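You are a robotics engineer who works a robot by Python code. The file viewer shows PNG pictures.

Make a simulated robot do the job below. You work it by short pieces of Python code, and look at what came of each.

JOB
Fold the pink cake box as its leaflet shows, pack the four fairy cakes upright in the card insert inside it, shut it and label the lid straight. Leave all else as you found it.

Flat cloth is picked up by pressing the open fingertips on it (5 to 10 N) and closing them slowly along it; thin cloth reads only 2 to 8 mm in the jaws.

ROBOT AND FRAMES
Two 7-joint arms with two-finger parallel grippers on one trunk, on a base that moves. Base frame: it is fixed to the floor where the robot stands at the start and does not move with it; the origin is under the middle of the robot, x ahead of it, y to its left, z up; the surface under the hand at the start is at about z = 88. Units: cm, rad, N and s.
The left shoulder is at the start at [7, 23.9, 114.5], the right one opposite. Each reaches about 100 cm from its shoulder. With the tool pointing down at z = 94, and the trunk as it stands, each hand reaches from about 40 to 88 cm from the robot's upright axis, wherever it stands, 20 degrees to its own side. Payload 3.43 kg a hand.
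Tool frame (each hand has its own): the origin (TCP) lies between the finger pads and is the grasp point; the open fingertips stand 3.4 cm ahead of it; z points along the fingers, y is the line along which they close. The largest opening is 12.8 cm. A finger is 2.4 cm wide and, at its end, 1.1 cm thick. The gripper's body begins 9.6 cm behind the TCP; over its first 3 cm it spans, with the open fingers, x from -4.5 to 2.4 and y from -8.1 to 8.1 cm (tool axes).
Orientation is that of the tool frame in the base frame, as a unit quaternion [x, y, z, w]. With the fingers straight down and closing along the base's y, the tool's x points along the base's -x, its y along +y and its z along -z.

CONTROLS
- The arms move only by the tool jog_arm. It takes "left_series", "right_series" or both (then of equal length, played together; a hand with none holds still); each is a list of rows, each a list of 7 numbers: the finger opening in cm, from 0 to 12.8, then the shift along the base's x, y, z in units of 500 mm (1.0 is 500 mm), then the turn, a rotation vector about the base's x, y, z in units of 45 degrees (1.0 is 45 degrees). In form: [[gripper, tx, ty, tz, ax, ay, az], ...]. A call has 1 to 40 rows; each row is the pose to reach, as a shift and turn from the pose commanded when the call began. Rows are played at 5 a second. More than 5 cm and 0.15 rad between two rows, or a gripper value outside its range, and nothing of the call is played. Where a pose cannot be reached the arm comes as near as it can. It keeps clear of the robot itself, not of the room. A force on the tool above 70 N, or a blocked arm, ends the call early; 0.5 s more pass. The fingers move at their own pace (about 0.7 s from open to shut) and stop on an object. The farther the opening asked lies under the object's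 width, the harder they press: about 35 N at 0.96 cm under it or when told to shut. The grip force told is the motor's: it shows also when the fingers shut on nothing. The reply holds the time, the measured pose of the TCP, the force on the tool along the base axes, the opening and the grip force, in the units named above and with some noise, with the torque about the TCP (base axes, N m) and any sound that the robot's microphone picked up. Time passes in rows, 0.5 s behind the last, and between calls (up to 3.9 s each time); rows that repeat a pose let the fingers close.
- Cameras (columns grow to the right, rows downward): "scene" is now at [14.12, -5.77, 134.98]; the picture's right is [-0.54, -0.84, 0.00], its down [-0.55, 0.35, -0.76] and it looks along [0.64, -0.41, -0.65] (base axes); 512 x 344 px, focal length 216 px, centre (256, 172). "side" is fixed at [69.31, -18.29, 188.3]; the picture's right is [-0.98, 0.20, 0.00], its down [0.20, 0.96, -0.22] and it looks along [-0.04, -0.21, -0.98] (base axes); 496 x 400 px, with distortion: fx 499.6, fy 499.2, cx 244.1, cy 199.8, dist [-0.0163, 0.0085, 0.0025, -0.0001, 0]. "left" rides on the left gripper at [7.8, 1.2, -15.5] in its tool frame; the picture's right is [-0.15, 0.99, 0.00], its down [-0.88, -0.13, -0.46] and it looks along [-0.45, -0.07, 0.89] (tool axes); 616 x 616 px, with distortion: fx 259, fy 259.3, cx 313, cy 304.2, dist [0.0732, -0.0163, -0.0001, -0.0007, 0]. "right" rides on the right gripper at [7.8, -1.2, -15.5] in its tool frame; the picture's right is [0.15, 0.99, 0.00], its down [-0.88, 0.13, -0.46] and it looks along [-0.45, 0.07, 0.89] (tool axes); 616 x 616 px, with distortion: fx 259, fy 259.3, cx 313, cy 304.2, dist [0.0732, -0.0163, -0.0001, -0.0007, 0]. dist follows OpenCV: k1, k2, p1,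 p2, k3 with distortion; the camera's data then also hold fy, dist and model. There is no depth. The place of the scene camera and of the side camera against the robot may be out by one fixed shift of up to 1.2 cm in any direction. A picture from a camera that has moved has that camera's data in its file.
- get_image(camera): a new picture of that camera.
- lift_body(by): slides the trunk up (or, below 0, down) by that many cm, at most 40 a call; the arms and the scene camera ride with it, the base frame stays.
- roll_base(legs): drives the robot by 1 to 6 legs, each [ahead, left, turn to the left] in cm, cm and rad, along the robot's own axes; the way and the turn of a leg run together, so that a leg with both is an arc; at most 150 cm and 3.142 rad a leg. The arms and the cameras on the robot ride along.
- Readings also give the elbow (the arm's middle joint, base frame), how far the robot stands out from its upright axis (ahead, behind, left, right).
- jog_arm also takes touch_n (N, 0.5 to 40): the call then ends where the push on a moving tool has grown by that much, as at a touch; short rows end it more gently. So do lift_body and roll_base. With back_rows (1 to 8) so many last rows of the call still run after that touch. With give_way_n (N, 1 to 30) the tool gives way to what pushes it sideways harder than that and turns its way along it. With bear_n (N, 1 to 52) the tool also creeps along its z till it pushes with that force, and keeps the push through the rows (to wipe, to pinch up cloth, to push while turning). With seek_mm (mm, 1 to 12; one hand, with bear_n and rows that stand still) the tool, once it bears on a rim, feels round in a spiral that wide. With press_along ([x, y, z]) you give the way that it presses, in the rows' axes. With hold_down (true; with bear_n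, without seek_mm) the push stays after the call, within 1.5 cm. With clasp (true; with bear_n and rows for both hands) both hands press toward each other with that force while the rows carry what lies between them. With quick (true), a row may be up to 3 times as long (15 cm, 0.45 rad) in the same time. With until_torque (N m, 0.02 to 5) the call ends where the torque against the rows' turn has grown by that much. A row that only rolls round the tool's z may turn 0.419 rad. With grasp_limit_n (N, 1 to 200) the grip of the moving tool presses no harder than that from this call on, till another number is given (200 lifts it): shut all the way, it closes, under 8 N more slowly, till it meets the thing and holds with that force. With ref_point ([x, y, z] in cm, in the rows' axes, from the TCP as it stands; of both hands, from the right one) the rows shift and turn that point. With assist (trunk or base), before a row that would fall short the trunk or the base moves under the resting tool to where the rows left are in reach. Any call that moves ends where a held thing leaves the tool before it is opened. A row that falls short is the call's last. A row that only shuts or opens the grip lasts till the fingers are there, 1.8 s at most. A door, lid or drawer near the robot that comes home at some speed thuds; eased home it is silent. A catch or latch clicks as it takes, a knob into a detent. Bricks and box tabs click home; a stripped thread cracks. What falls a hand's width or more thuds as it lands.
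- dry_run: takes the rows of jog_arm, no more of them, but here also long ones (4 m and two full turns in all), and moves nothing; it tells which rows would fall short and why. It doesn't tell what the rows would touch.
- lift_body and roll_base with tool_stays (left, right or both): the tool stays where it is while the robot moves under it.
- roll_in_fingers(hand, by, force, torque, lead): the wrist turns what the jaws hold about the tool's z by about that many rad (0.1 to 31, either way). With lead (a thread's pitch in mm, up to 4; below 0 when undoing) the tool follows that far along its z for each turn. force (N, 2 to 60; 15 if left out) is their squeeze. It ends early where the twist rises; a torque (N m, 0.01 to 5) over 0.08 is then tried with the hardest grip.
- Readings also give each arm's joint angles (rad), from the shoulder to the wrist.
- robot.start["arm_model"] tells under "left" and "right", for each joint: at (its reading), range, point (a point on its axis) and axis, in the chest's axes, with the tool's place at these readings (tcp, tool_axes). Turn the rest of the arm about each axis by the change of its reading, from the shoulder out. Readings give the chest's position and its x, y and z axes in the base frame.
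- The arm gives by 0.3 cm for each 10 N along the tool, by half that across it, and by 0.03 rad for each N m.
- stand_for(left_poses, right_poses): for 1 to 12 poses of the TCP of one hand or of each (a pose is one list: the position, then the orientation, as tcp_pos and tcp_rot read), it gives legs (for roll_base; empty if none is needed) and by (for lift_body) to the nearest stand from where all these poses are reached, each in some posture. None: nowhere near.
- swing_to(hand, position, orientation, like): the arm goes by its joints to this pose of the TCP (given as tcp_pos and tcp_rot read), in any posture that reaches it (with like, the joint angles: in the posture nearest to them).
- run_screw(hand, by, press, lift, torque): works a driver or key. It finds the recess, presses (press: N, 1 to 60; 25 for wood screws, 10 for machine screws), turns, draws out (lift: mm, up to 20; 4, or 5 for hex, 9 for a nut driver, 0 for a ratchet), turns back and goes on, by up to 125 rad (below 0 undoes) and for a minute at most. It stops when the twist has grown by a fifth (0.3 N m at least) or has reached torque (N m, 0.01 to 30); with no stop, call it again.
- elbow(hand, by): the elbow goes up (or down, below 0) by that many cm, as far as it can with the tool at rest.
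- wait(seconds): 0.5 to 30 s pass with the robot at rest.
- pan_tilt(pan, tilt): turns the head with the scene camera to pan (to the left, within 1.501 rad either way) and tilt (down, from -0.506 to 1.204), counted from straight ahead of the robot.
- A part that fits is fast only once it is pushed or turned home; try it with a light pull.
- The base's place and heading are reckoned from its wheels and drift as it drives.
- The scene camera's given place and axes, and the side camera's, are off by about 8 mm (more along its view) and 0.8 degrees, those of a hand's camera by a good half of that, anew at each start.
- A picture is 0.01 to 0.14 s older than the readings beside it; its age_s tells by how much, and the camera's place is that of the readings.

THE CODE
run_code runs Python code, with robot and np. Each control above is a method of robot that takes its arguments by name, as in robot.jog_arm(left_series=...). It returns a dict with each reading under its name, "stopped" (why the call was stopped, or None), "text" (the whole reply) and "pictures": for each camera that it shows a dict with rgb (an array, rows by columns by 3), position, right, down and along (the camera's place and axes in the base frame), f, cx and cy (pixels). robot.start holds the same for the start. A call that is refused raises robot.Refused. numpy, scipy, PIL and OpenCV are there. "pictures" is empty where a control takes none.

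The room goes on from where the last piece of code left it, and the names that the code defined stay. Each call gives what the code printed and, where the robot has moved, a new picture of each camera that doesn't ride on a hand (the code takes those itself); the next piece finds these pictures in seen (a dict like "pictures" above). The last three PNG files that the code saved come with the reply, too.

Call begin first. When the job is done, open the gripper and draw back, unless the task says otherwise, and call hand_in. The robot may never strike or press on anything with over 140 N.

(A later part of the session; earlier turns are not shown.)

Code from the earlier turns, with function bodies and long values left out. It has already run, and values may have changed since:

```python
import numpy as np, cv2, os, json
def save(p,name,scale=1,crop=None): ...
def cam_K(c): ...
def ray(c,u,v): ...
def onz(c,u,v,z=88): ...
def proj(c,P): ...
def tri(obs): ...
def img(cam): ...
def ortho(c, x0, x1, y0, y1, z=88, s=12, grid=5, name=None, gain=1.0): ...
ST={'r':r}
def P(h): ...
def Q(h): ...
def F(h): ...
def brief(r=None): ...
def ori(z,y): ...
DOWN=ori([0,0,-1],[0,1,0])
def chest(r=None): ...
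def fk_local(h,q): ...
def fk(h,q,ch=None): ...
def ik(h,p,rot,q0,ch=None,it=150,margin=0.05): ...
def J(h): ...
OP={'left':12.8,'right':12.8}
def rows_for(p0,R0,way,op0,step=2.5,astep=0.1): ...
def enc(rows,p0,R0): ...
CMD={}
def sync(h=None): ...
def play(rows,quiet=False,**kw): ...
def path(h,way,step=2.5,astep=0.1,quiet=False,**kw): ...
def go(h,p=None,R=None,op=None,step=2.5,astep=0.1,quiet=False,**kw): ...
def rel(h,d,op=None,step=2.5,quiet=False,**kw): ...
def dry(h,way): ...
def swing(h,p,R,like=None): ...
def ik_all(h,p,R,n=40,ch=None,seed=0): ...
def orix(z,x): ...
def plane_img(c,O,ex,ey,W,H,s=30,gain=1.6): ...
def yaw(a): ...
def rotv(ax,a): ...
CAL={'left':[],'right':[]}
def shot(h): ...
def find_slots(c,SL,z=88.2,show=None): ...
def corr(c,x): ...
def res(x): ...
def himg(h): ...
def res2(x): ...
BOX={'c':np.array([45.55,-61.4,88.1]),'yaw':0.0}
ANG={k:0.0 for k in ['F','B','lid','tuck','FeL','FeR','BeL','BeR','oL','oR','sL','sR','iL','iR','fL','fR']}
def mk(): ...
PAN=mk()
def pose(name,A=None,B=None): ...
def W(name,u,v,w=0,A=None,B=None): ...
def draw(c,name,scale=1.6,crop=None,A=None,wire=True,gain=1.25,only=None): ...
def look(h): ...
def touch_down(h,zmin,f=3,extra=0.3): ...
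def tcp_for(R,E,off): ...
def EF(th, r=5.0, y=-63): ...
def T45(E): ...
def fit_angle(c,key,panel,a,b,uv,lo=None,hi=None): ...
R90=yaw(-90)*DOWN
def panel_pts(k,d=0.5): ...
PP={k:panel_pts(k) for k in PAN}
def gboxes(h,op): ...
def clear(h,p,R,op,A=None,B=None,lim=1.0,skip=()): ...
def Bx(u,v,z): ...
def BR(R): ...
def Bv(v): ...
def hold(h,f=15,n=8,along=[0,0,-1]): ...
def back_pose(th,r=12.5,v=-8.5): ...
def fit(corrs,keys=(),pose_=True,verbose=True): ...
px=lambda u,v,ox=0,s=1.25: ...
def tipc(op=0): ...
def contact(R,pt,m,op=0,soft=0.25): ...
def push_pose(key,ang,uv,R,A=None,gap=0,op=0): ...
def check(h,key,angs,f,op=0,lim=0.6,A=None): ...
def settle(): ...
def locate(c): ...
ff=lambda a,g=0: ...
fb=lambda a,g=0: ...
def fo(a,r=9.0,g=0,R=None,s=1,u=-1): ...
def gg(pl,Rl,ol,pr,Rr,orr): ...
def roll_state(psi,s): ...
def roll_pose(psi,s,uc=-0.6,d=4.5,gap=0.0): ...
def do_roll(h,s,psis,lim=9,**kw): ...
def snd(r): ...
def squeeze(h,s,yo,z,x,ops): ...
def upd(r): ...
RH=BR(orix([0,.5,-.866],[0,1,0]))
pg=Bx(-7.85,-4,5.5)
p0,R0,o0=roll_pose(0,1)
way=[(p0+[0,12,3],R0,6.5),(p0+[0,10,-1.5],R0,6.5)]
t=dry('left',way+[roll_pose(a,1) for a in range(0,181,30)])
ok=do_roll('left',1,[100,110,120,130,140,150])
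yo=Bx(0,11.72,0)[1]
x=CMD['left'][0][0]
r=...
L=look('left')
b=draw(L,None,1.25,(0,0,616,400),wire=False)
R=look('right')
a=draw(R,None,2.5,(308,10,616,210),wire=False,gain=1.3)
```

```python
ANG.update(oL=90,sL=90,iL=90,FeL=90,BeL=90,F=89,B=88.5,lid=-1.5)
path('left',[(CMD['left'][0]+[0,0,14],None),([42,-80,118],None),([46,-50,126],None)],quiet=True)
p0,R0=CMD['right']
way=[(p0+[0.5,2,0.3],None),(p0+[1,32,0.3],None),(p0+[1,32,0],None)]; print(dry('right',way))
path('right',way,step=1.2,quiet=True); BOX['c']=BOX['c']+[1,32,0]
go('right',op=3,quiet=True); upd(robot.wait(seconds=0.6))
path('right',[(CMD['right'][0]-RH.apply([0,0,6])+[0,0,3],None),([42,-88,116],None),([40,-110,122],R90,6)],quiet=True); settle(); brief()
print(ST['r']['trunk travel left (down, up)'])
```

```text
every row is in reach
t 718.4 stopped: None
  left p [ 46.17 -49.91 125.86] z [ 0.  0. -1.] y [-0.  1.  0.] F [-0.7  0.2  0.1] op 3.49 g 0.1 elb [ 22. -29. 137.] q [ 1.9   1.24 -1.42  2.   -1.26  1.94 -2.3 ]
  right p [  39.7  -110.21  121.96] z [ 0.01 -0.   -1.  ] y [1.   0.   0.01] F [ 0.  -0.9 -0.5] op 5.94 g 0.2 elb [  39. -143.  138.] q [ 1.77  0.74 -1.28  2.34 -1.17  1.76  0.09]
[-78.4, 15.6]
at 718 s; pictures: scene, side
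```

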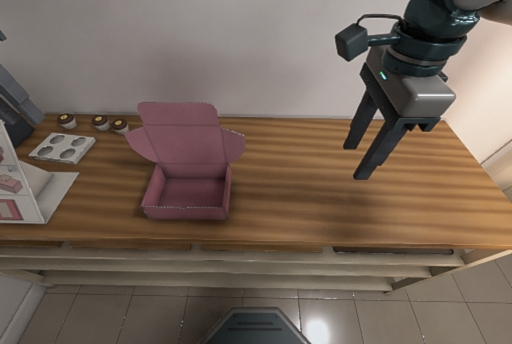

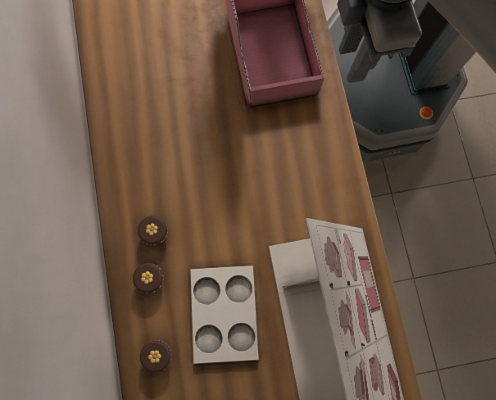

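```python
upd(robot.lift_body(by=13))
r=upd(robot.roll_base(legs=[[0,0,-0.785],[-32,35,0]])); sync(); brief(); print(r['robot x, y, heading'],r['stands out'],r['chest position'])
LF=np.array([[42.3+14.9*t,y,88+26.6*t] for t in np.linspace(0,1,14) for y in np.linspace(-30.3,13.5,30)])
def seg_d(X,a,b):
    d=b-a; t=np.clip((X-a)@d/(d@d),0,1); return np.linalg.norm(X-a-t[:,None]*d,axis=1).min()
def box_pts():
    out=[]
    for k in PAN:
        Rk,t=pose(k); out.append(PP[k][::5]@Rk.T+t)
    return np.vstack(out)
def arm_clear(h,q=None,op=None):
    q=J(h) if q is None else q; p,R,pts,_=fk(h,q); res={}
    for nm,X in (('leaf',LF),('box',box_pts())):
        res[nm]=round(float(min(seg_d(X,pts[1],pts[3])-7.5,seg_d(X,pts[3],pts[5])-6.5,seg_d(X,pts[5],p-R[:,2]*16)-5.5)),1)
    Xl=(LF-p)@R; res['leaf_g']=round(float(min((np.linalg.norm(np.maximum(np.maximum(np.array(lo)-Xl,Xl-np.array(hi)),0),axis=1)).min() for lo,hi in gboxes(h,OP[h] if op is None else op).values())),1)
    res['wallL']=round(float(36-pts[[1,3,5],1].max()-7.5),1); res['wallB']=round(float(92-pts[[3,5],0].max()-6),1)
    return res
def simulate(h,way):
    q=J(h); worst={}; err=0
    for p,R,o in rows_for(*CMD[h],way,OP[h],4,0.2):
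        q,e=ik(h,p,R,q,it=30,margin=0.01); err=max(err,e)
        for k,v in arm_clear(h,q,o).items(): worst[k]=min(worst.get(k,99),v)
    print('sim',worst,'err',round(float(err),3),'q',np.round(q,2),'elb',np.round(fk(h,q)[2][3]))
print(arm_clear('left'))
Rv=DOWN
way=[([70,-30,126],DOWN,12.8),([80,-22,112],DOWN)]
simulate('left',way); print(dry('left',way))
way=[([70,-30,126],yaw(90)*DOWN,12.8),([76,-16,112],yaw(90)*DOWN)]
simulate('left',way); print(dry('left',way))
upd(robot.pan_tilt(pan=0.7,tilt=0.9));
```

```text
t 726.4 stopped: None
  left p [ 64.33 -47.9  138.85] z [ 0.  0. -1.] y [0.71 0.7  0.  ] F [-0.1 -1.   0. ] op 3.49 g 0.0 elb [ 62. -16. 150.] q [ 1.91  1.23 -1.43  2.   -1.26  1.94 -2.3 ]
  right p [ 16.84 -85.67 135.02] z [ 0. -0. -1.] y [ 0.7  -0.71  0.  ] F [ 0.6 -0.2  0.4] op 5.94 g 0.0 elb [  -8. -108.  152.] q [ 1.78  0.74 -1.29  2.34 -1.16  1.76  0.08]
[1.1, -44.16, -0.799] [52.5, 29.9, 71.0, 58.4] [1.54, -44.71, 143.24]
{'leaf': 26.0, 'box': 36.0, 'leaf_g': 26.6, 'wallL': 44.8, 'wallB': 21.8}
sim {'leaf': 19.5, 'box': 34.9, 'leaf_g': 14.1, 'wallL': 29.3, 'wallB': 6.0} err 0.0 q [ 1.61  1.66 -1.81  1.61 -1.59  1.37 -2.39] elb [ 54.  -2. 142.]
every row is in reach
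sim {'leaf': 17.6, 'box': 34.9, 'leaf_g': 8.0, 'wallL': 26.0, 'wallB': 10.0} err 0.0 q [ 1.68  1.82 -1.85  1.71 -1.62  1.4  -0.88] elb [ 48.   3. 141.]
every row is in reach
at 728 s; pictures: scene, side
```

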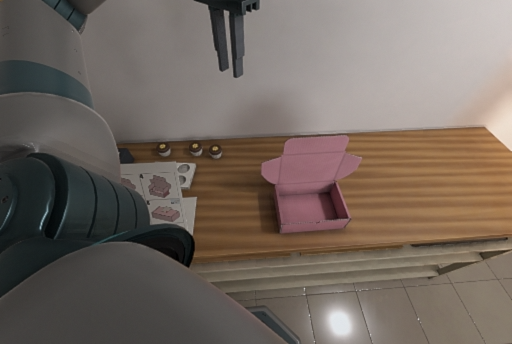

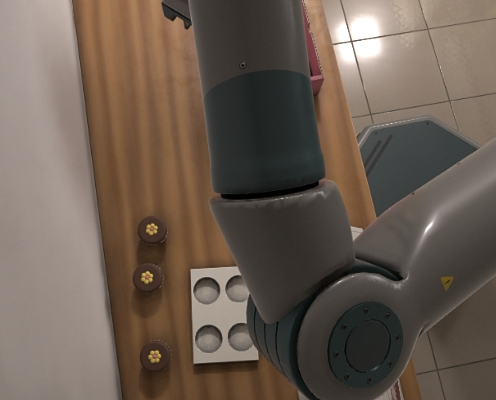

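```python
path('left',[([70,-30,126],DOWN,12.8),([79,-22,110],DOWN)],quiet=True); print(arm_clear('left'))
V1=look('left')
path('left',[([76,-10,110],yaw(90)*DOWN)],quiet=True); print(arm_clear('left'))
V2=look('left'); brief()
save(np.hstack([draw(V1,None,1.6,(60,0,560,440),wire=False),draw(V2,None,1.6,(60,0,560,440),wire=False)]),'l.png')
```

```text
{'leaf': 18.5, 'box': 37.7, 'leaf_g': 15.0, 'wallL': 29.6, 'wallB': 7.4}
{'leaf': 16.5, 'box': 46.7, 'leaf_g': 10.3, 'wallL': 24.5, 'wallB': 10.0}
t 737.6 stopped: None
  left p [ 75.91  -9.95 109.93] z [-0.  0. -1.] y [-1.  0.  0.] F [ 0.6  0.3 -0.6] op 12.79 g 0.2 elb [ 46.   3. 144.] q [ 1.35  1.87 -1.67  1.62 -1.52  1.26 -1.04]
  right p [ 16.9  -85.61 135.01] z [ 0. -0. -1.] y [ 0.7  -0.71  0.  ] F [-0.2 -0.4  0.1] op 5.94 g 0.0 elb [  -7. -108.  150.] q [ 1.8   0.74 -1.28  2.32 -1.14  1.77  0.07]
at 738 s; pictures: scene, side, l.png
```

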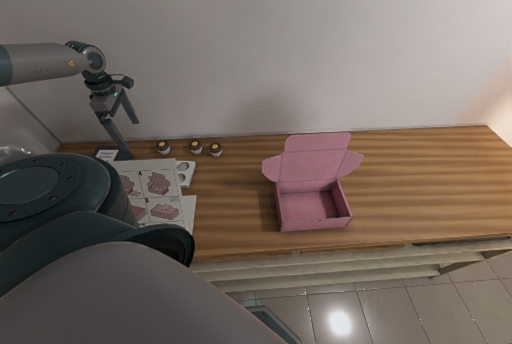

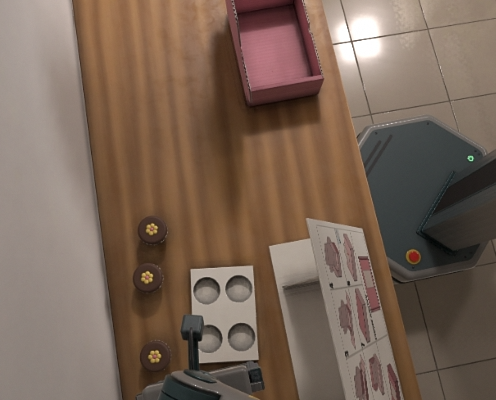

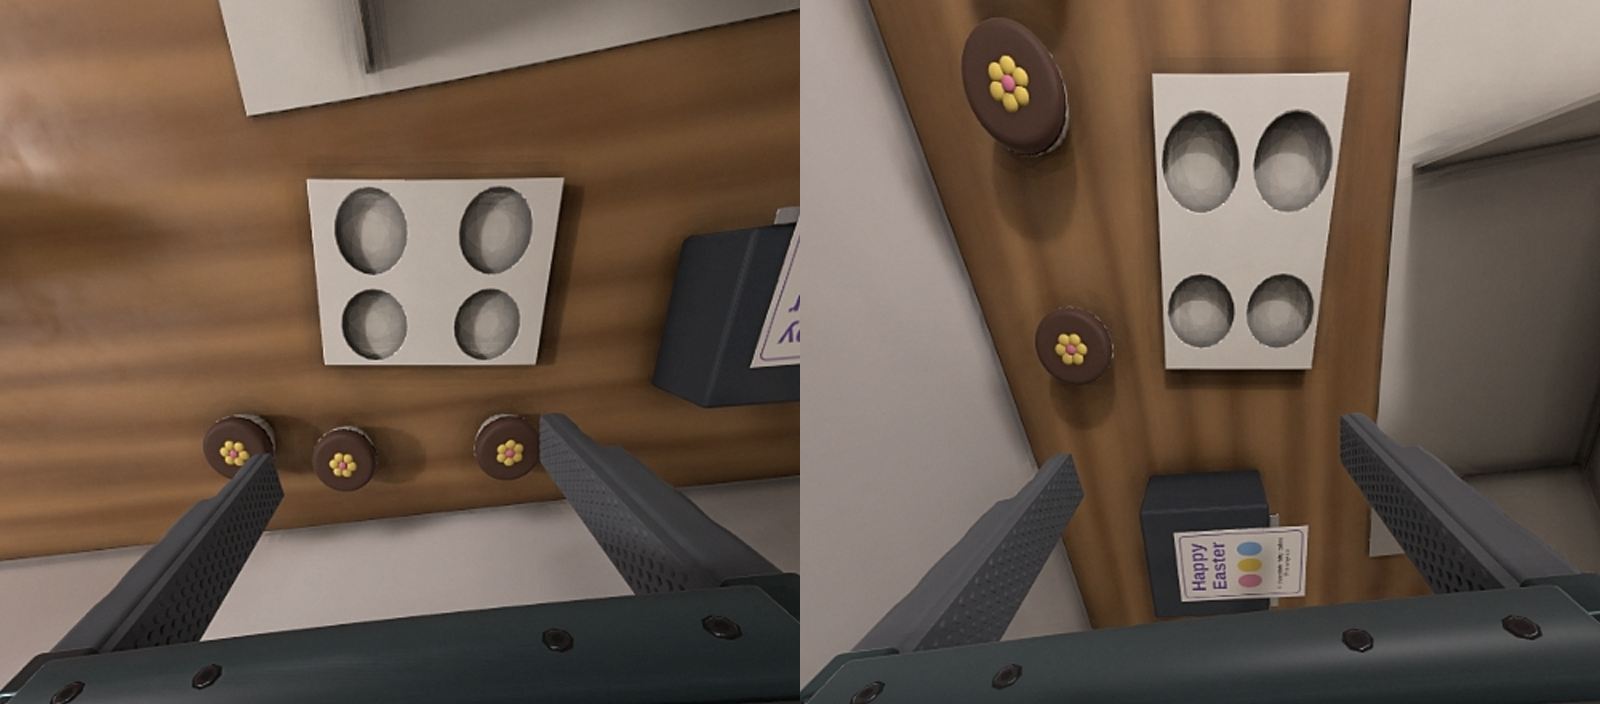

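```python
a=lambda u,v:(u/1.6+60-0.2,v/1.6-0.2); b=lambda u,v:((u-800)/1.6+60-0.2,v/1.6-0.2)
for n,p1,p2 in (('front right',(306,179),(1349,72)),('front left',(564,177),(1311,368)),('back left',(536,364),(1165,368)),('back right',(325,364),(1152,73)),('cake2',(343,466),(1008,84)),('cake3',(510,453),(1071,349))):
    print(n,tri([(V1,*a(*p1)),(V2,*b(*p2))]))
print(onz(V1,*a(233,453),94))
o1=ortho(V1,60,92,-42,-4,z=90.7,s=20,grid=2); o2=ortho(V2,60,92,-42,-4,z=90.7,s=20,grid=2); save(np.hstack([o1,o2]),'o.png')
```

```text
front right (array([ 64.792, -26.659,  90.558]), [0.021046150450055943, 0.02104615045006391])
front left (array([67.337, -9.76 , 90.899]), [0.0329296030829159, 0.03292960308291945])
back left (array([ 79.013, -11.51 ,  91.111]), [0.08190359291170776, 0.08190359291170363])
back right (array([ 76.514, -28.309,  90.797]), [0.02807249155680827, 0.028072491556826104])
cake2 (array([ 84.4  , -28.158,  93.567]), [0.03694710796652296, 0.03694710796651904])
cake3 (array([ 85.07 , -14.336,  94.115]), [0.04635078941564551, 0.04635078941563782])
[ 81.816 -36.666  94.   ]
at 738 s; pictures: o.png
```

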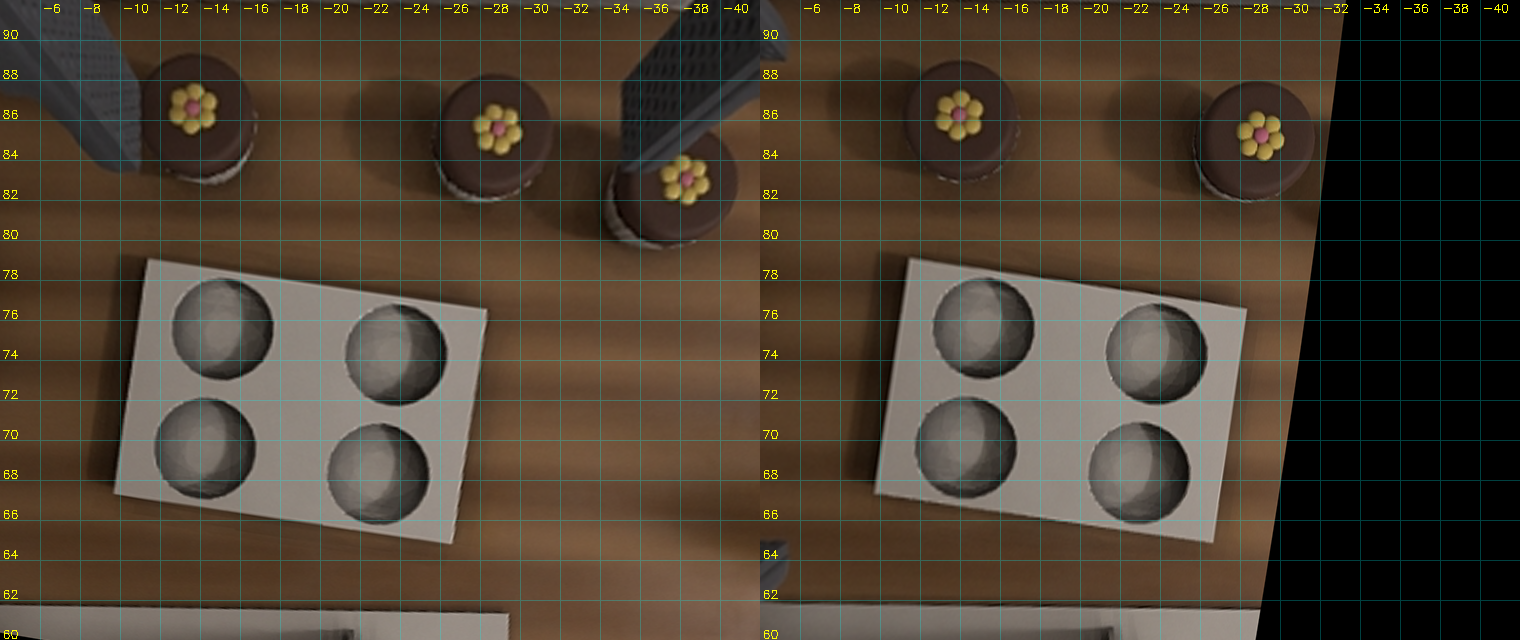

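```python
IC=np.array([71.9,-19.06]); IY=-8.45
def Ix(u,v,z): return yaw(IY).apply([u,v,0])+np.r_[IC,88+z]
RT=rotv([0,1,0],-10)*DOWN; print(RT.as_matrix()[:,2])
RI=yaw(IY)*RT
pI=tcp_for(RI,Ix(3.0,0,1.45),[0,0,3.4])
way=[([78,-20,108],RI,6.6),(pI+[0,0,4],RI)]
simulate('left',way+[(pI,RI)]); print(dry('left',way+[(pI,RI)]))
path('left',way,quiet=True); print(arm_clear('left')); settle()
V=look('left'); o=ortho(V,62,82,-32,-6,z=90.8,s=24,grid=2,gain=1.3)
save(np.hstack([draw(V,None,1.2,(60,20,560,420),wire=False),o]),'o.png'); print(P('left'),pI)
```

```text
[ 0.174  0.    -0.985]
sim {'leaf': 5.2, 'box': 32.7, 'leaf_g': 3.5, 'wallL': 24.9, 'wallB': 10.2} err 0.0 q [ 1.17  1.63 -1.98  1.72 -1.91  0.66 -2.19] elb [ 54.  -2. 140.]
every row is in reach
{'leaf': 6.9, 'box': 33.6, 'leaf_g': 3.2, 'wallL': 28.5, 'wallB': 16.0}
[ 74.07 -19.3   96.87] [ 74.283 -19.414  92.798]
at 744 s; pictures: scene, side, o.png
```

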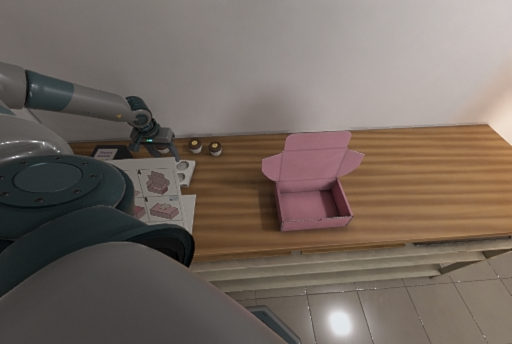

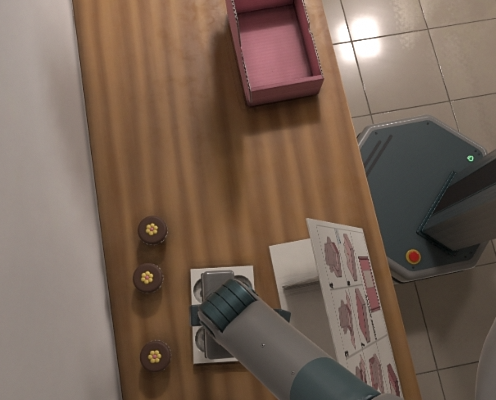

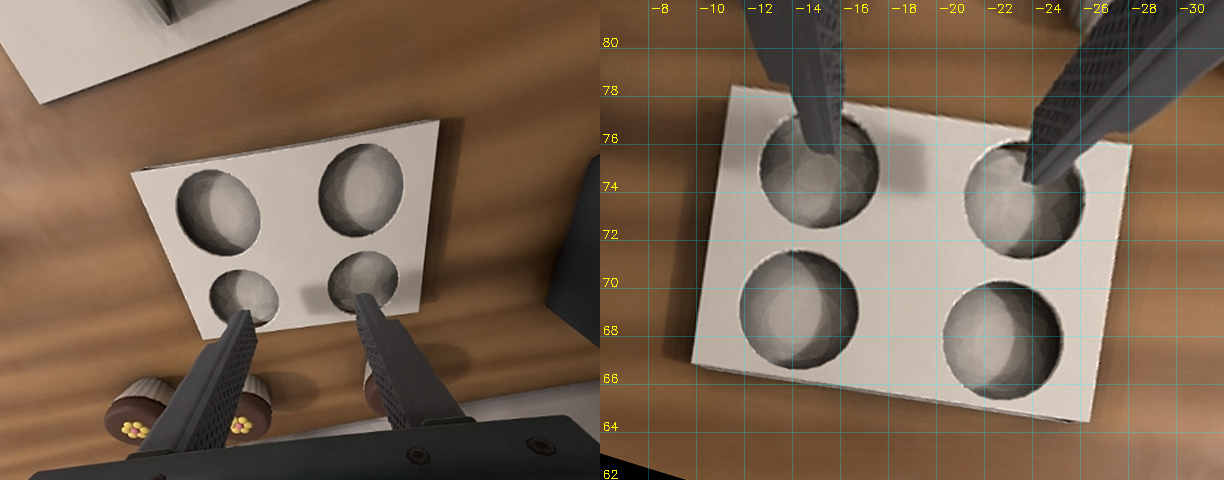

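```python
IC=np.array([71.6,-18.95])
pI=tcp_for(RI,Ix(3.0,0,1.25),[0,0,3.4])
go('left',pI+[0,0,2],RI,op=6.9,quiet=True,step=1)
r=go('left',pI,RI,step=0.3,touch_n=4,quiet=True); print(r['stopped'],P('left'))
r=path('left',[(None,None,0)]*6,quiet=True,grasp_limit_n=12); upd(robot.wait(seconds=0.8)); print(ST['r']['left_opening'],ST['r']['left_grasp_force'],F('left'))
rel('left',[0,0,4],step=0.6,quiet=True); upd(robot.wait(seconds=1)); brief()
V=look('left'); draw(V,'l.png',1.4,(60,20,560,420),wire=False)
```

```text
stopped in row 7 (left hand): the force on the tool changed by as much as was asked; the commanded pose now lies on the row's line, as far along as the tool got [ 74.12 -19.43  93.12]
0.02 9.5 [ 0.1 -0.2  3.6]
t 755.9 stopped: None
  left p [ 74.03 -19.42  97.2 ] z [ 0.17 -0.03 -0.99] y [ 0.15  0.99 -0.  ] F [-0.4  0.1  0.3] op 0.02 g 9.2 elb [ 51.  -0. 142.] q [ 1.09  1.72 -1.78  1.8  -1.85  0.76 -2.26]
  right p [ 16.91 -85.62 135.02] z [ 0. -0. -1.] y [ 0.7  -0.71  0.  ] F [ 0.1  0.4 -0.9] op 5.94 g 0.1 elb [  -7. -108.  151.] q [ 1.82  0.74 -1.28  2.31 -1.13  1.78  0.07]
at 756 s; pictures: scene, side, l.png
```

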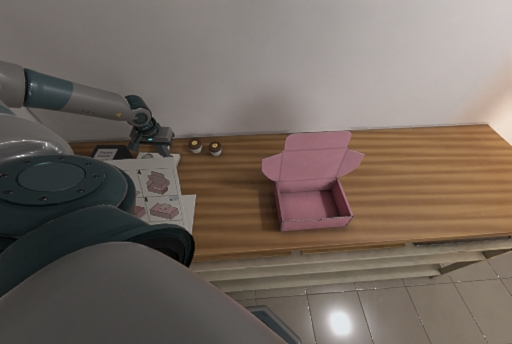

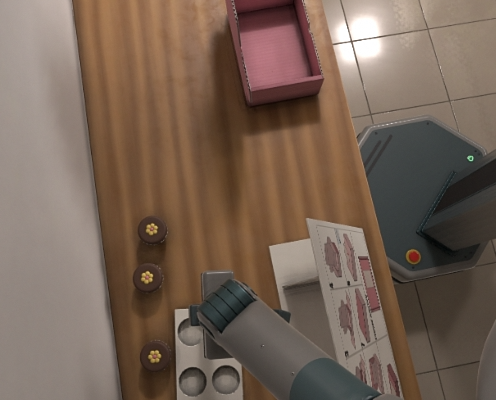

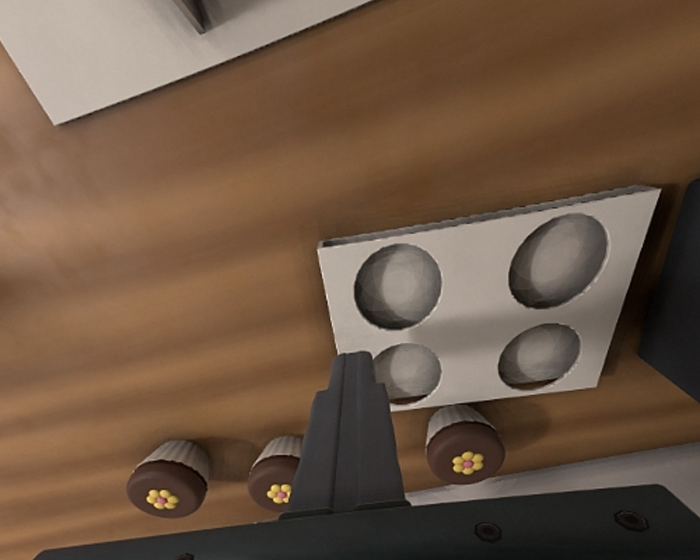

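```python
path('left',[([76,-17,106],None,8),([79,-13,106],DOWN,12.8)],quiet=True); print(arm_clear('left'))
V3=look('left')
o=ortho(V3,60,92,-34,14,z=90.5,s=16,grid=2,gain=1.4)
save(np.hstack([draw(V3,None,1.28,(0,0,616,400),wire=False),o]),'o.png')
print(onz(V1,*a(654,383),88),onz(V1,*a(706,407),98))
```

```text
{'leaf': 16.4, 'box': 44.0, 'leaf_g': 12.8, 'wallL': 27.6, 'wallB': 7.2}
[83.028 -0.484 88.   ] [81.892 -2.388 98.   ]
at 759 s; pictures: scene, side, o.png
```

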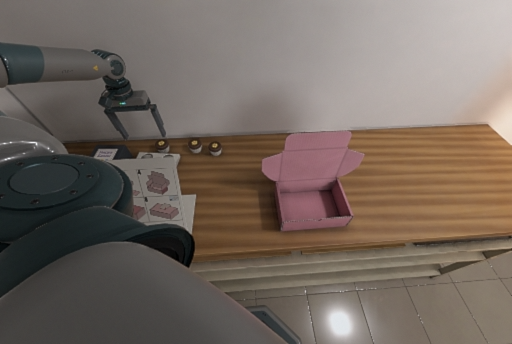

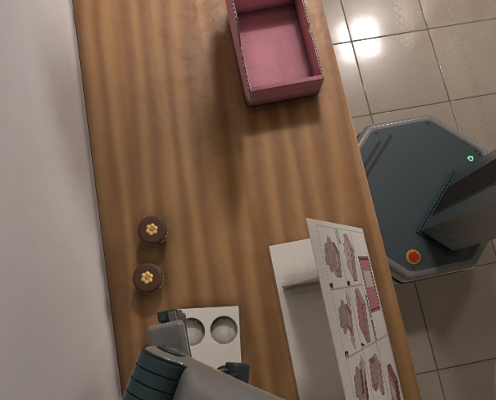

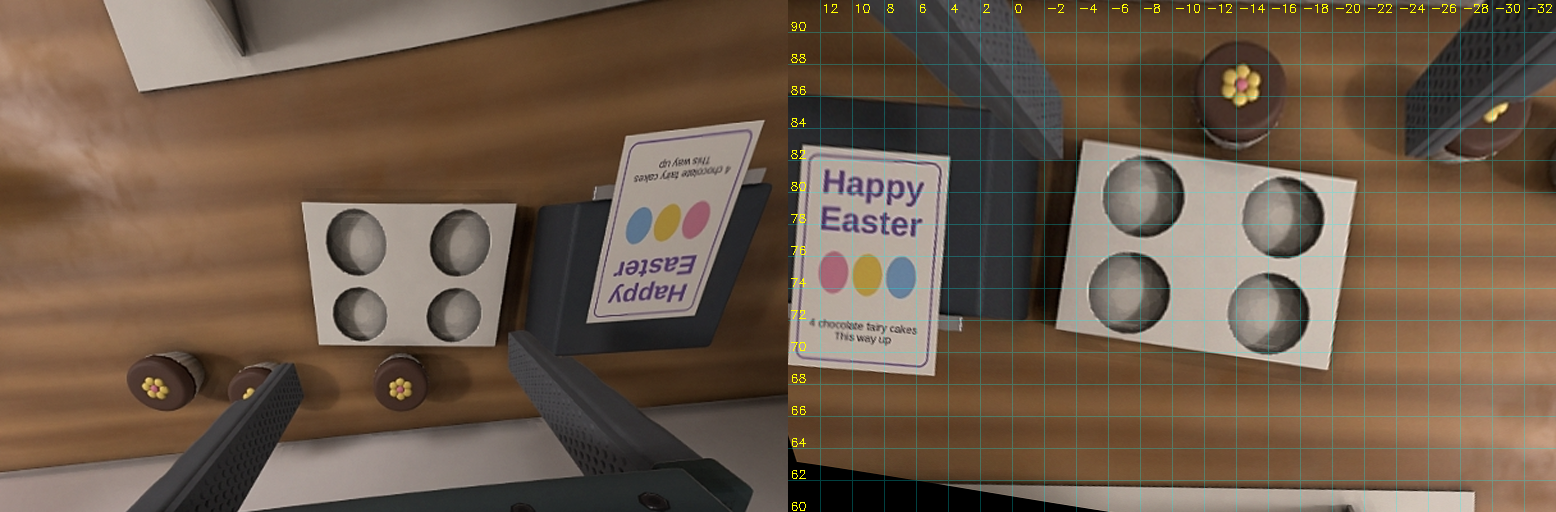

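```python
IC=np.array([76.0,-12.1]); IY=-8.5
RI=yaw(IY+90)*DOWN
p=Ix(0,-4.4,1.85+3.4)
way=[(p+[0,0,9],RI,4.9),(p+[0,0,2],RI)]
simulate('left',way+[(p+[-4.5,-11,0],RI)]); path('left',way,quiet=True); settle()
V=look('left'); o=ortho(V,66,86,-24,0,z=90.5,s=22,grid=2,gain=1.3)
save(np.hstack([draw(V,None,1.1,(60,20,560,420),wire=False),o]),'o.png'); print(P('left'),p,Ix(3,-4.4,0),Ix(-3,-4.4,0))
```

```text
sim {'leaf': 6.1, 'box': 24.9, 'leaf_g': 6.9, 'wallL': 27.9, 'wallB': 7.4} err 0.0 q [ 1.05  1.52 -1.74  1.78 -1.77  0.9  -0.59] elb [ 57.  -5. 138.]
[ 75.2  -16.42  95.2 ] [ 75.35  -16.452  93.25 ] [ 78.317 -16.895  88.   ] [ 72.383 -16.008  88.   ]
at 764 s; pictures: scene, side, o.png
```

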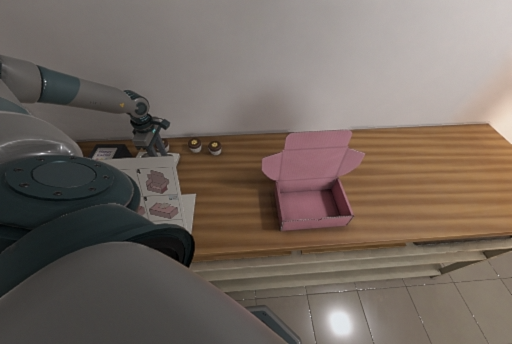

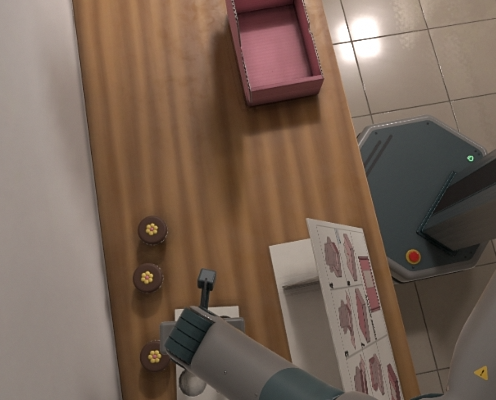

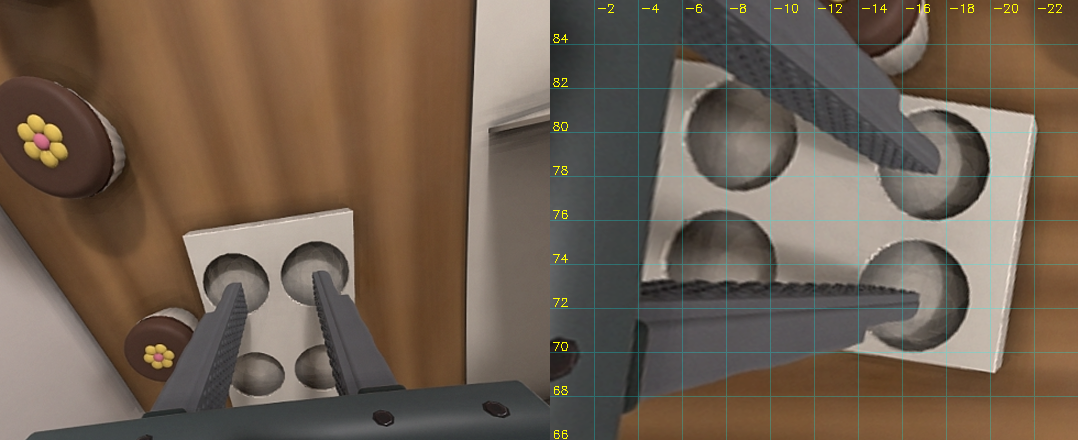

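```python
def tipdraw(c,h,op,scale=5,crop=(230,240,400,340)):
    im=cv2.resize(np.clip(c['rgb']*1.8,0,255).astype(np.uint8),None,fx=scale,fy=scale,interpolation=cv2.INTER_CUBIC)
    for s in (1,-1):
        pts=np.array([[1.2,s*op/2,-1],[1.2,s*op/2,3.4],[-1.2,s*op/2,3.4],[-1.2,s*op/2,-1]])
        uv=(proj(c,c['tR'].apply(pts)+c['tp'])+.5)*scale-.5
        cv2.polylines(im,[np.int32(uv)],False,(0,255,0),1,cv2.LINE_AA)
    return im[crop[1]*scale:crop[3]*scale,crop[0]*scale:crop[2]*scale]
raw=shot('left')
save(np.vstack([np.hstack([tipdraw(V,'left',4.9,4),tipdraw(raw,'left',4.9,4)]),np.hstack([tipdraw(V3,'left',12.8,4,(190,250,275,330)),tipdraw(V3,'left',12.8,4,(370,230,455,310)),tipdraw(CAL['left'][0],'left',12.8,4,(190,250,275,330)),tipdraw(CAL['left'][0],'left',12.8,4,(370,230,455,310))])]),'o.png')
```

```text
at 765 s; pictures: scene, side, o.png
```

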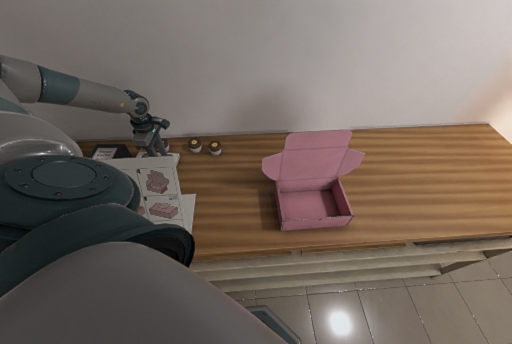

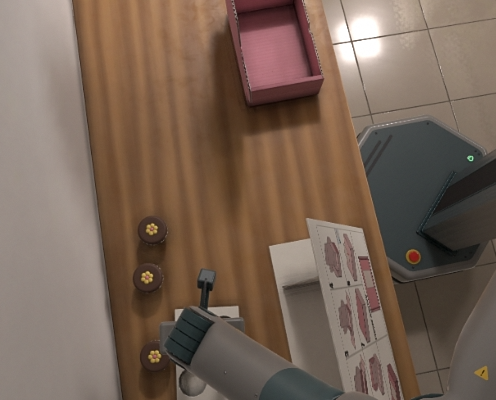

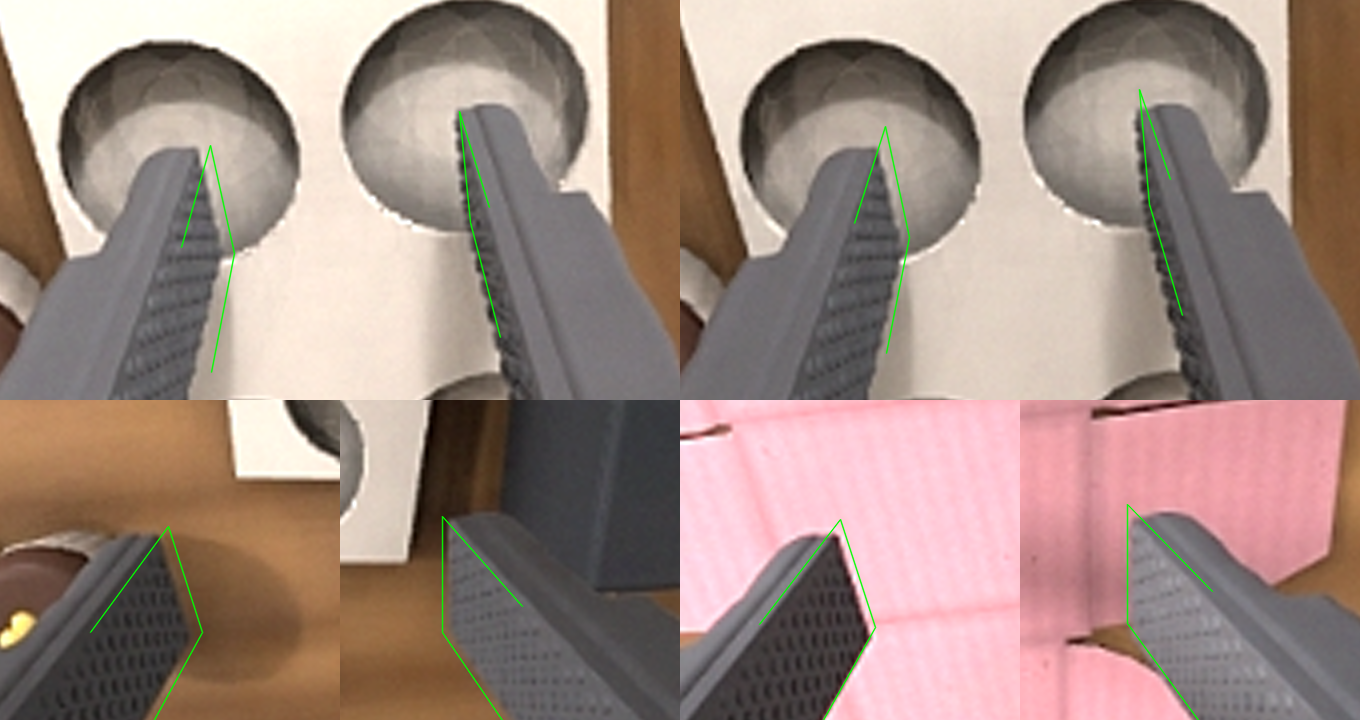

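```python
p=np.array([75.58,-16.93,93.2])
go('left',p+[0,0,1.6],quiet=True); r=go('left',p,step=0.25,touch_n=3,quiet=True); print(r['stopped'],P('left'))
if not r['stopped']:
    path('left',[(p+[-2.5,-2,0],None),(p+[-4.5,-12,0],None)],step=0.5,quiet=True); print(F('left'))
    rel('left',[0.1,0.5,0.1],quiet=True); rel('left',[0,0,3],step=0.6,quiet=True)
    IC=np.array([71.9,-24.0]); go('left',Ix(0,0,8.5),RI,op=12.8,quiet=True); settle()
    V=look('left'); o=ortho(V,62,82,-36,-12,z=90.5,s=22,grid=2,gain=1.3)
    save(np.hstack([draw(V,None,1.1,(60,20,560,420),wire=False),o]),'o.png'); print(P('left'))
```

```text
None [ 75.74 -16.97  93.3 ]
[ 0.   0.  -0.8]
[ 71.95 -23.97  96.46]
at 777 s; pictures: scene, side, o.png
```

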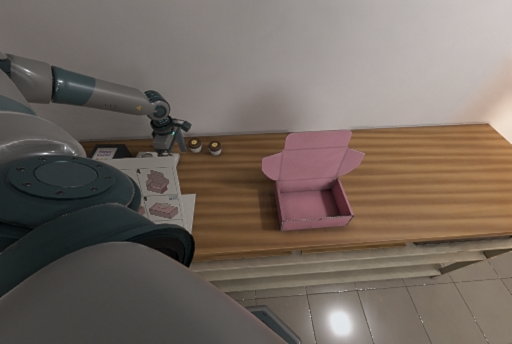

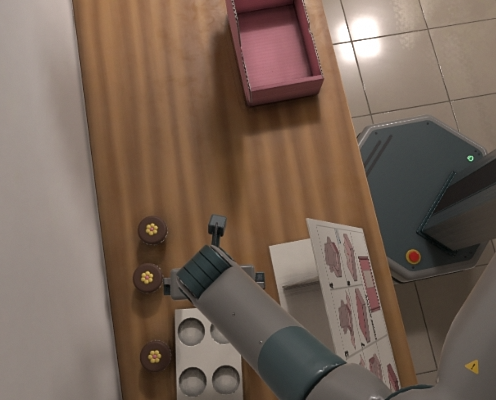

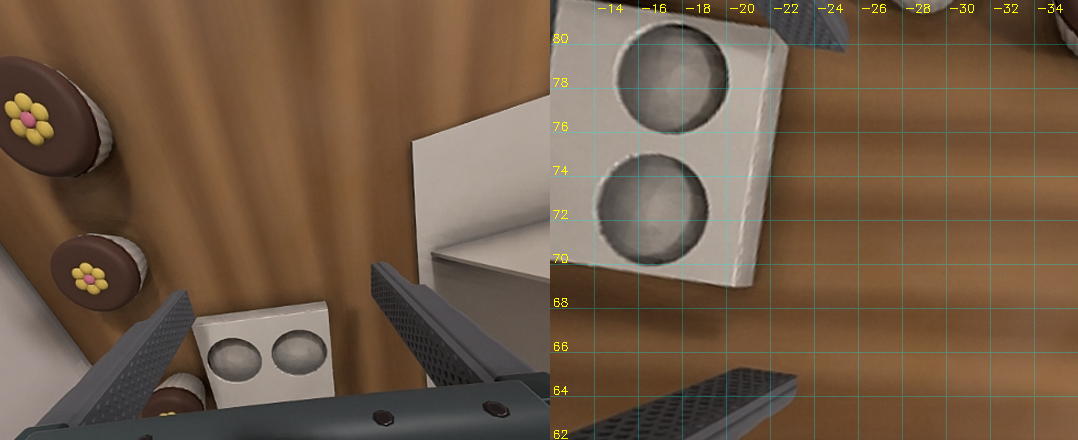

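```python
IC=np.array([76.2,-12.5])
def probe(h,xy,z0,z1,f=2.5):
    go(h,[xy[0],xy[1],z0],quiet=True,step=1.5); upd(robot.wait(seconds=0.5)); sync(h)
    r=go(h,[xy[0],xy[1],z1],step=0.15,touch_n=f,quiet=True); p=P(h); print('probe',p,'tip z',round(p[2]-3.4,2),r['stopped'] is not None,F(h))
    go(h,[xy[0],xy[1],z0],quiet=True,step=1.5); return p
go('left',op=0,quiet=True,grasp_limit_n=12); upd(robot.wait(seconds=1))
probe('left',[72,-25],93.0,90.5)
go('left',[72,-25,95.5],quiet=True)
probe('left',Ix(0,0,0),95.0,92.3)
probe('left',[72.6,-16.5],95.0,90.8)
V=look('left'); o=ortho(V,66,86,-24,0,z=90.0,s=22,grid=2,gain=1.3)
save(np.hstack([draw(V,None,1.1,(60,20,560,420),wire=False),o]),'o.png')
```

```text
probe [ 71.94 -25.14  91.39] tip z 87.99 True [-1.1 -0.4  1.2]
probe [ 76.32 -12.38  93.22] tip z 89.82 True [0.5 0.7 1.6]
probe [ 72.56 -16.65  91.67] tip z 88.27 True [-1.3 -1.1  0.5]
at 807 s; pictures: scene, side, o.png
```

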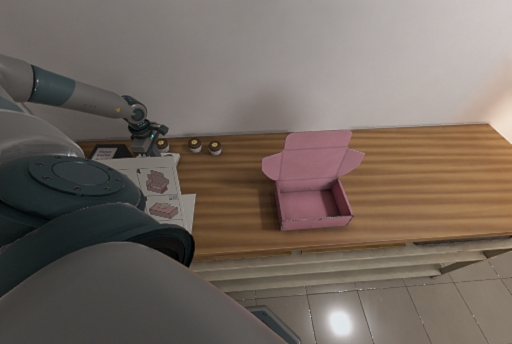

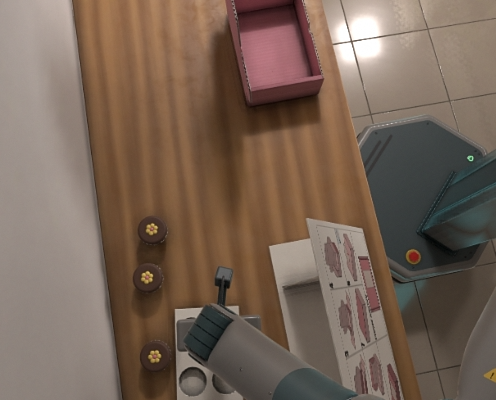

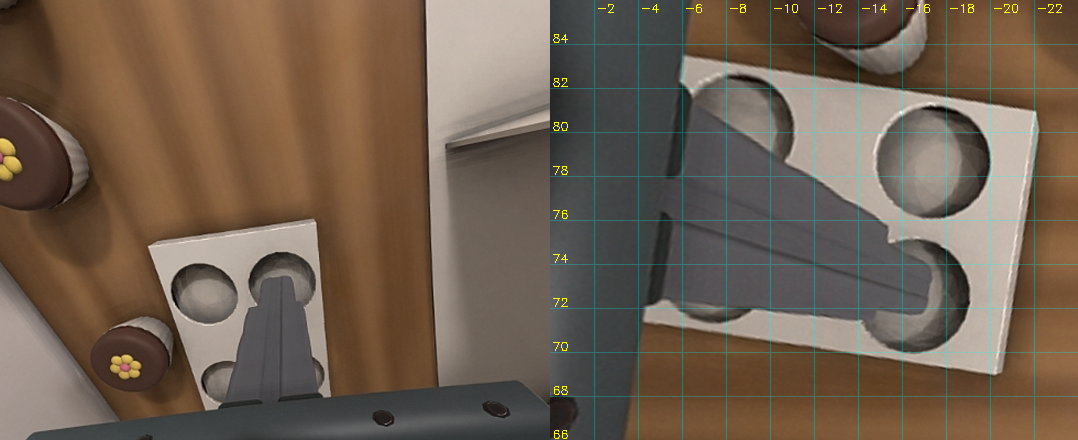

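```python
IY=-8.3; RI=yaw(IY)*DOWN; pw=np.array([73.25,-12.1,0])
way=[(pw+[0,0,98],None),(pw+[0,0,97],RI,7.8),(pw+[0,0,94.3],RI)]
simulate('left',way+[(pw+[0,0,92],RI)]); path('left',way,quiet=True); settle()
V=look('left'); o=ortho(V,66,86,-24,0,z=89.85,s=26,grid=2,gain=1.3)
save(np.hstack([draw(V,None,1.3,(60,20,560,420),wire=False),o]),'o.png'); print(P('left'),arm_clear('left'))
```

```text
sim {'leaf': 6.8, 'box': 38.3, 'leaf_g': 5.2, 'wallL': 28.3, 'wallB': 12.7} err 0.0 q [ 0.77  1.66 -1.65  1.55 -1.46  0.7  -2.65] elb [ 54.  -2. 141.]
[ 73.3  -12.13  94.17] {'leaf': 7.8, 'box': 40.6, 'leaf_g': 5.5, 'wallL': 29.4, 'wallB': 13.0}
at 813 s; pictures: scene, side, o.png
```

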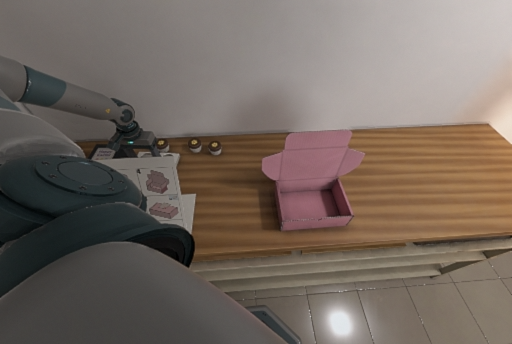

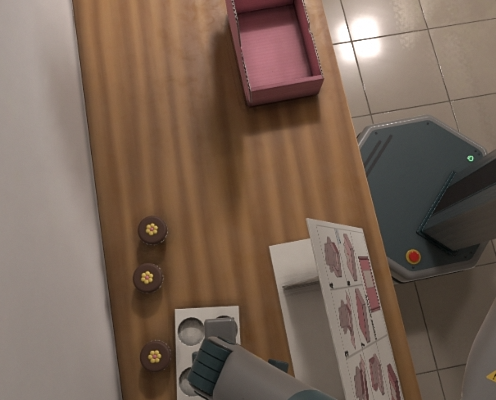

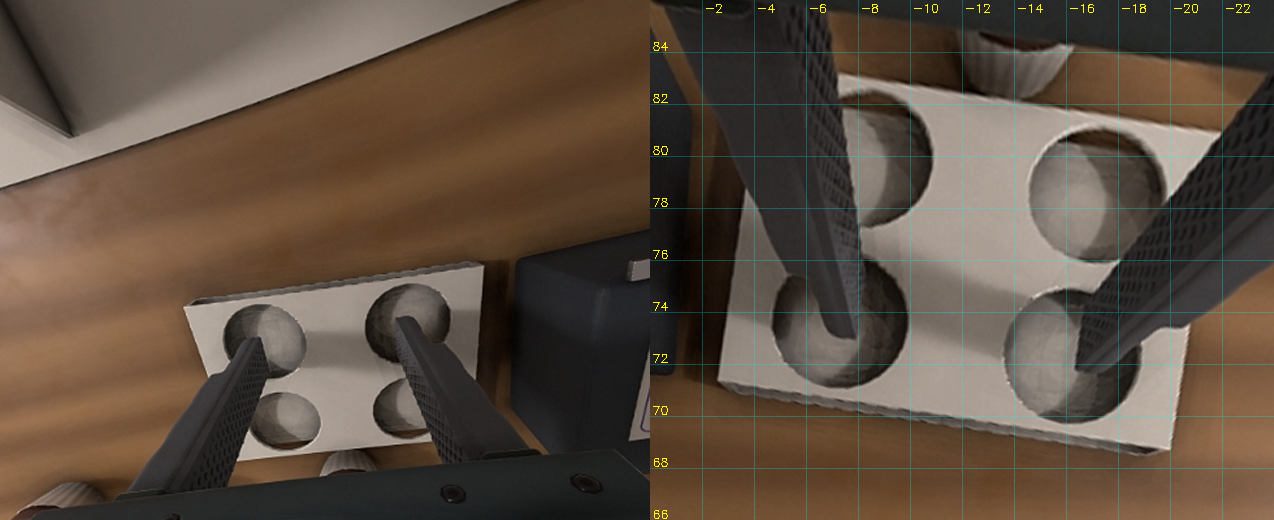

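```python
pw=np.array([73.05,-11.78,0])
go('left',pw+[0,0,94.0],quiet=True); r=go('left',pw+[0,0,92.0],step=0.25,touch_n=3,quiet=True); print(r['stopped'],P('left'))
if P('left')[2]<92.3:
    r=path('left',[(None,None,5.5)]*3+[(None,None,3.3)]*6,quiet=True,grasp_limit_n=10); upd(robot.wait(seconds=0.8)); print(ST['r']['left_opening'],ST['r']['left_grasp_force'],F('left'))
    if 3.6<ST['r']['left_opening']<5:
        rel('left',[-0.5,-1,3],step=0.5,quiet=True); upd(robot.wait(seconds=1)); print(ST['r']['left_opening'],ST['r']['left_grasp_force'],F('left'))
V=look('left'); draw(V,'l.png',1.4,(60,20,560,420),wire=False)
```

```text
None [ 72.94 -11.65  92.11]
3.91 8.7 [ 0.1  0.7 -0.1]
3.91 8.9 [-0.5  0.7 -1.1]
at 824 s; pictures: scene, side, l.png
```

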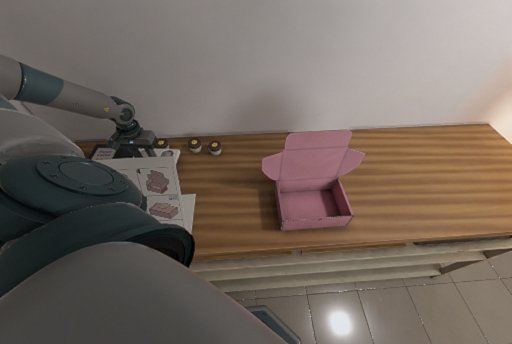

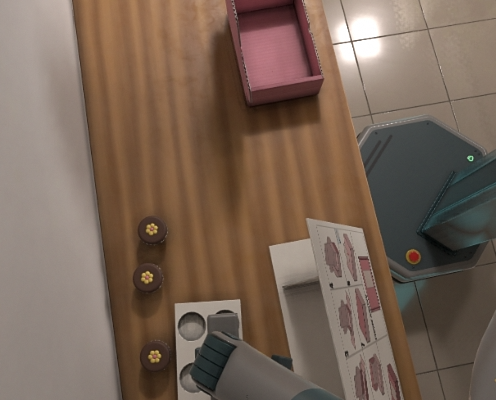

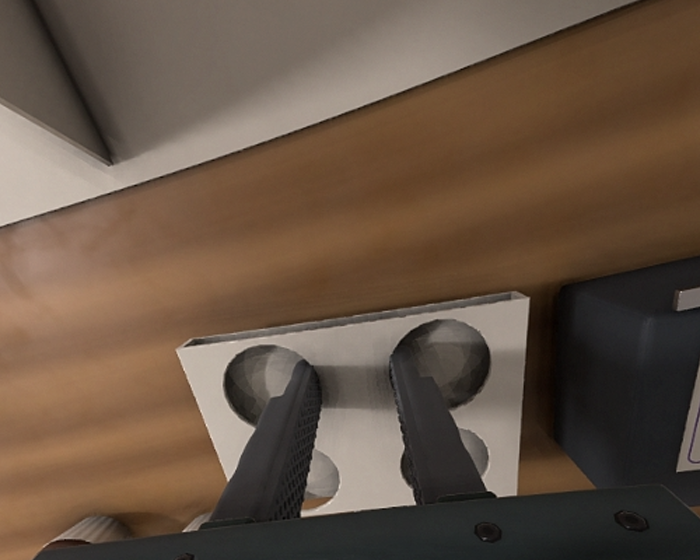

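```python
way=[([72,-16,103],None),([71,-43.5,104],DOWN),([46,-44,104],None),([46,-72.5,104],None)]
simulate('left',way); print(dry('left',way))
for w in way:
    r=path('left',[w],step=1.8,quiet=True); print(P('left'),r['stopped'],r['left_opening'],arm_clear('left'))
    if r['stopped']: break
settle(); V=look('left'); draw(V,'l.png',1.6,(60,20,560,420))
```

```text
sim {'leaf': 1.3, 'box': 5.2, 'leaf_g': 4.6, 'wallL': 27.6, 'wallB': 13.8} err 0.067 q [ 1.01  0.53 -1.21  1.97 -2.    1.8  -1.04] elb [ 60. -42. 121.]
left hand would fall short: row 3, 4 (row 3: joint 4 at its end (1 is at the shoulder); short by 2.9 cm and 0.0 rad; another posture of the arm reaches the last pose; with assist the robot looks for a place from which the rows are in reach)
[ 71.82 -15.95 103.01] None 3.88 {'leaf': 9.8, 'box': 38.1, 'leaf_g': 5.2, 'wallL': 27.1, 'wallB': 14.2}
[ 71.09 -43.38 104.28] None 3.88 {'leaf': 12.2, 'box': 15.7, 'leaf_g': 10.7, 'wallL': 40.2, 'wallB': 14.9}
[ 48.78 -44.04 104.  ] None 3.88 {'leaf': 8.8, 'box': 14.6, 'leaf_g': 6.0, 'wallL': 40.6, 'wallB': 25.7}
[ 46.04 -72.39 103.92] None 3.88 {'leaf': 8.3, 'box': 6.0, 'leaf_g': 34.1, 'wallL': 61.0, 'wallB': 24.5}
at 838 s; pictures: scene, side, l.png
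```

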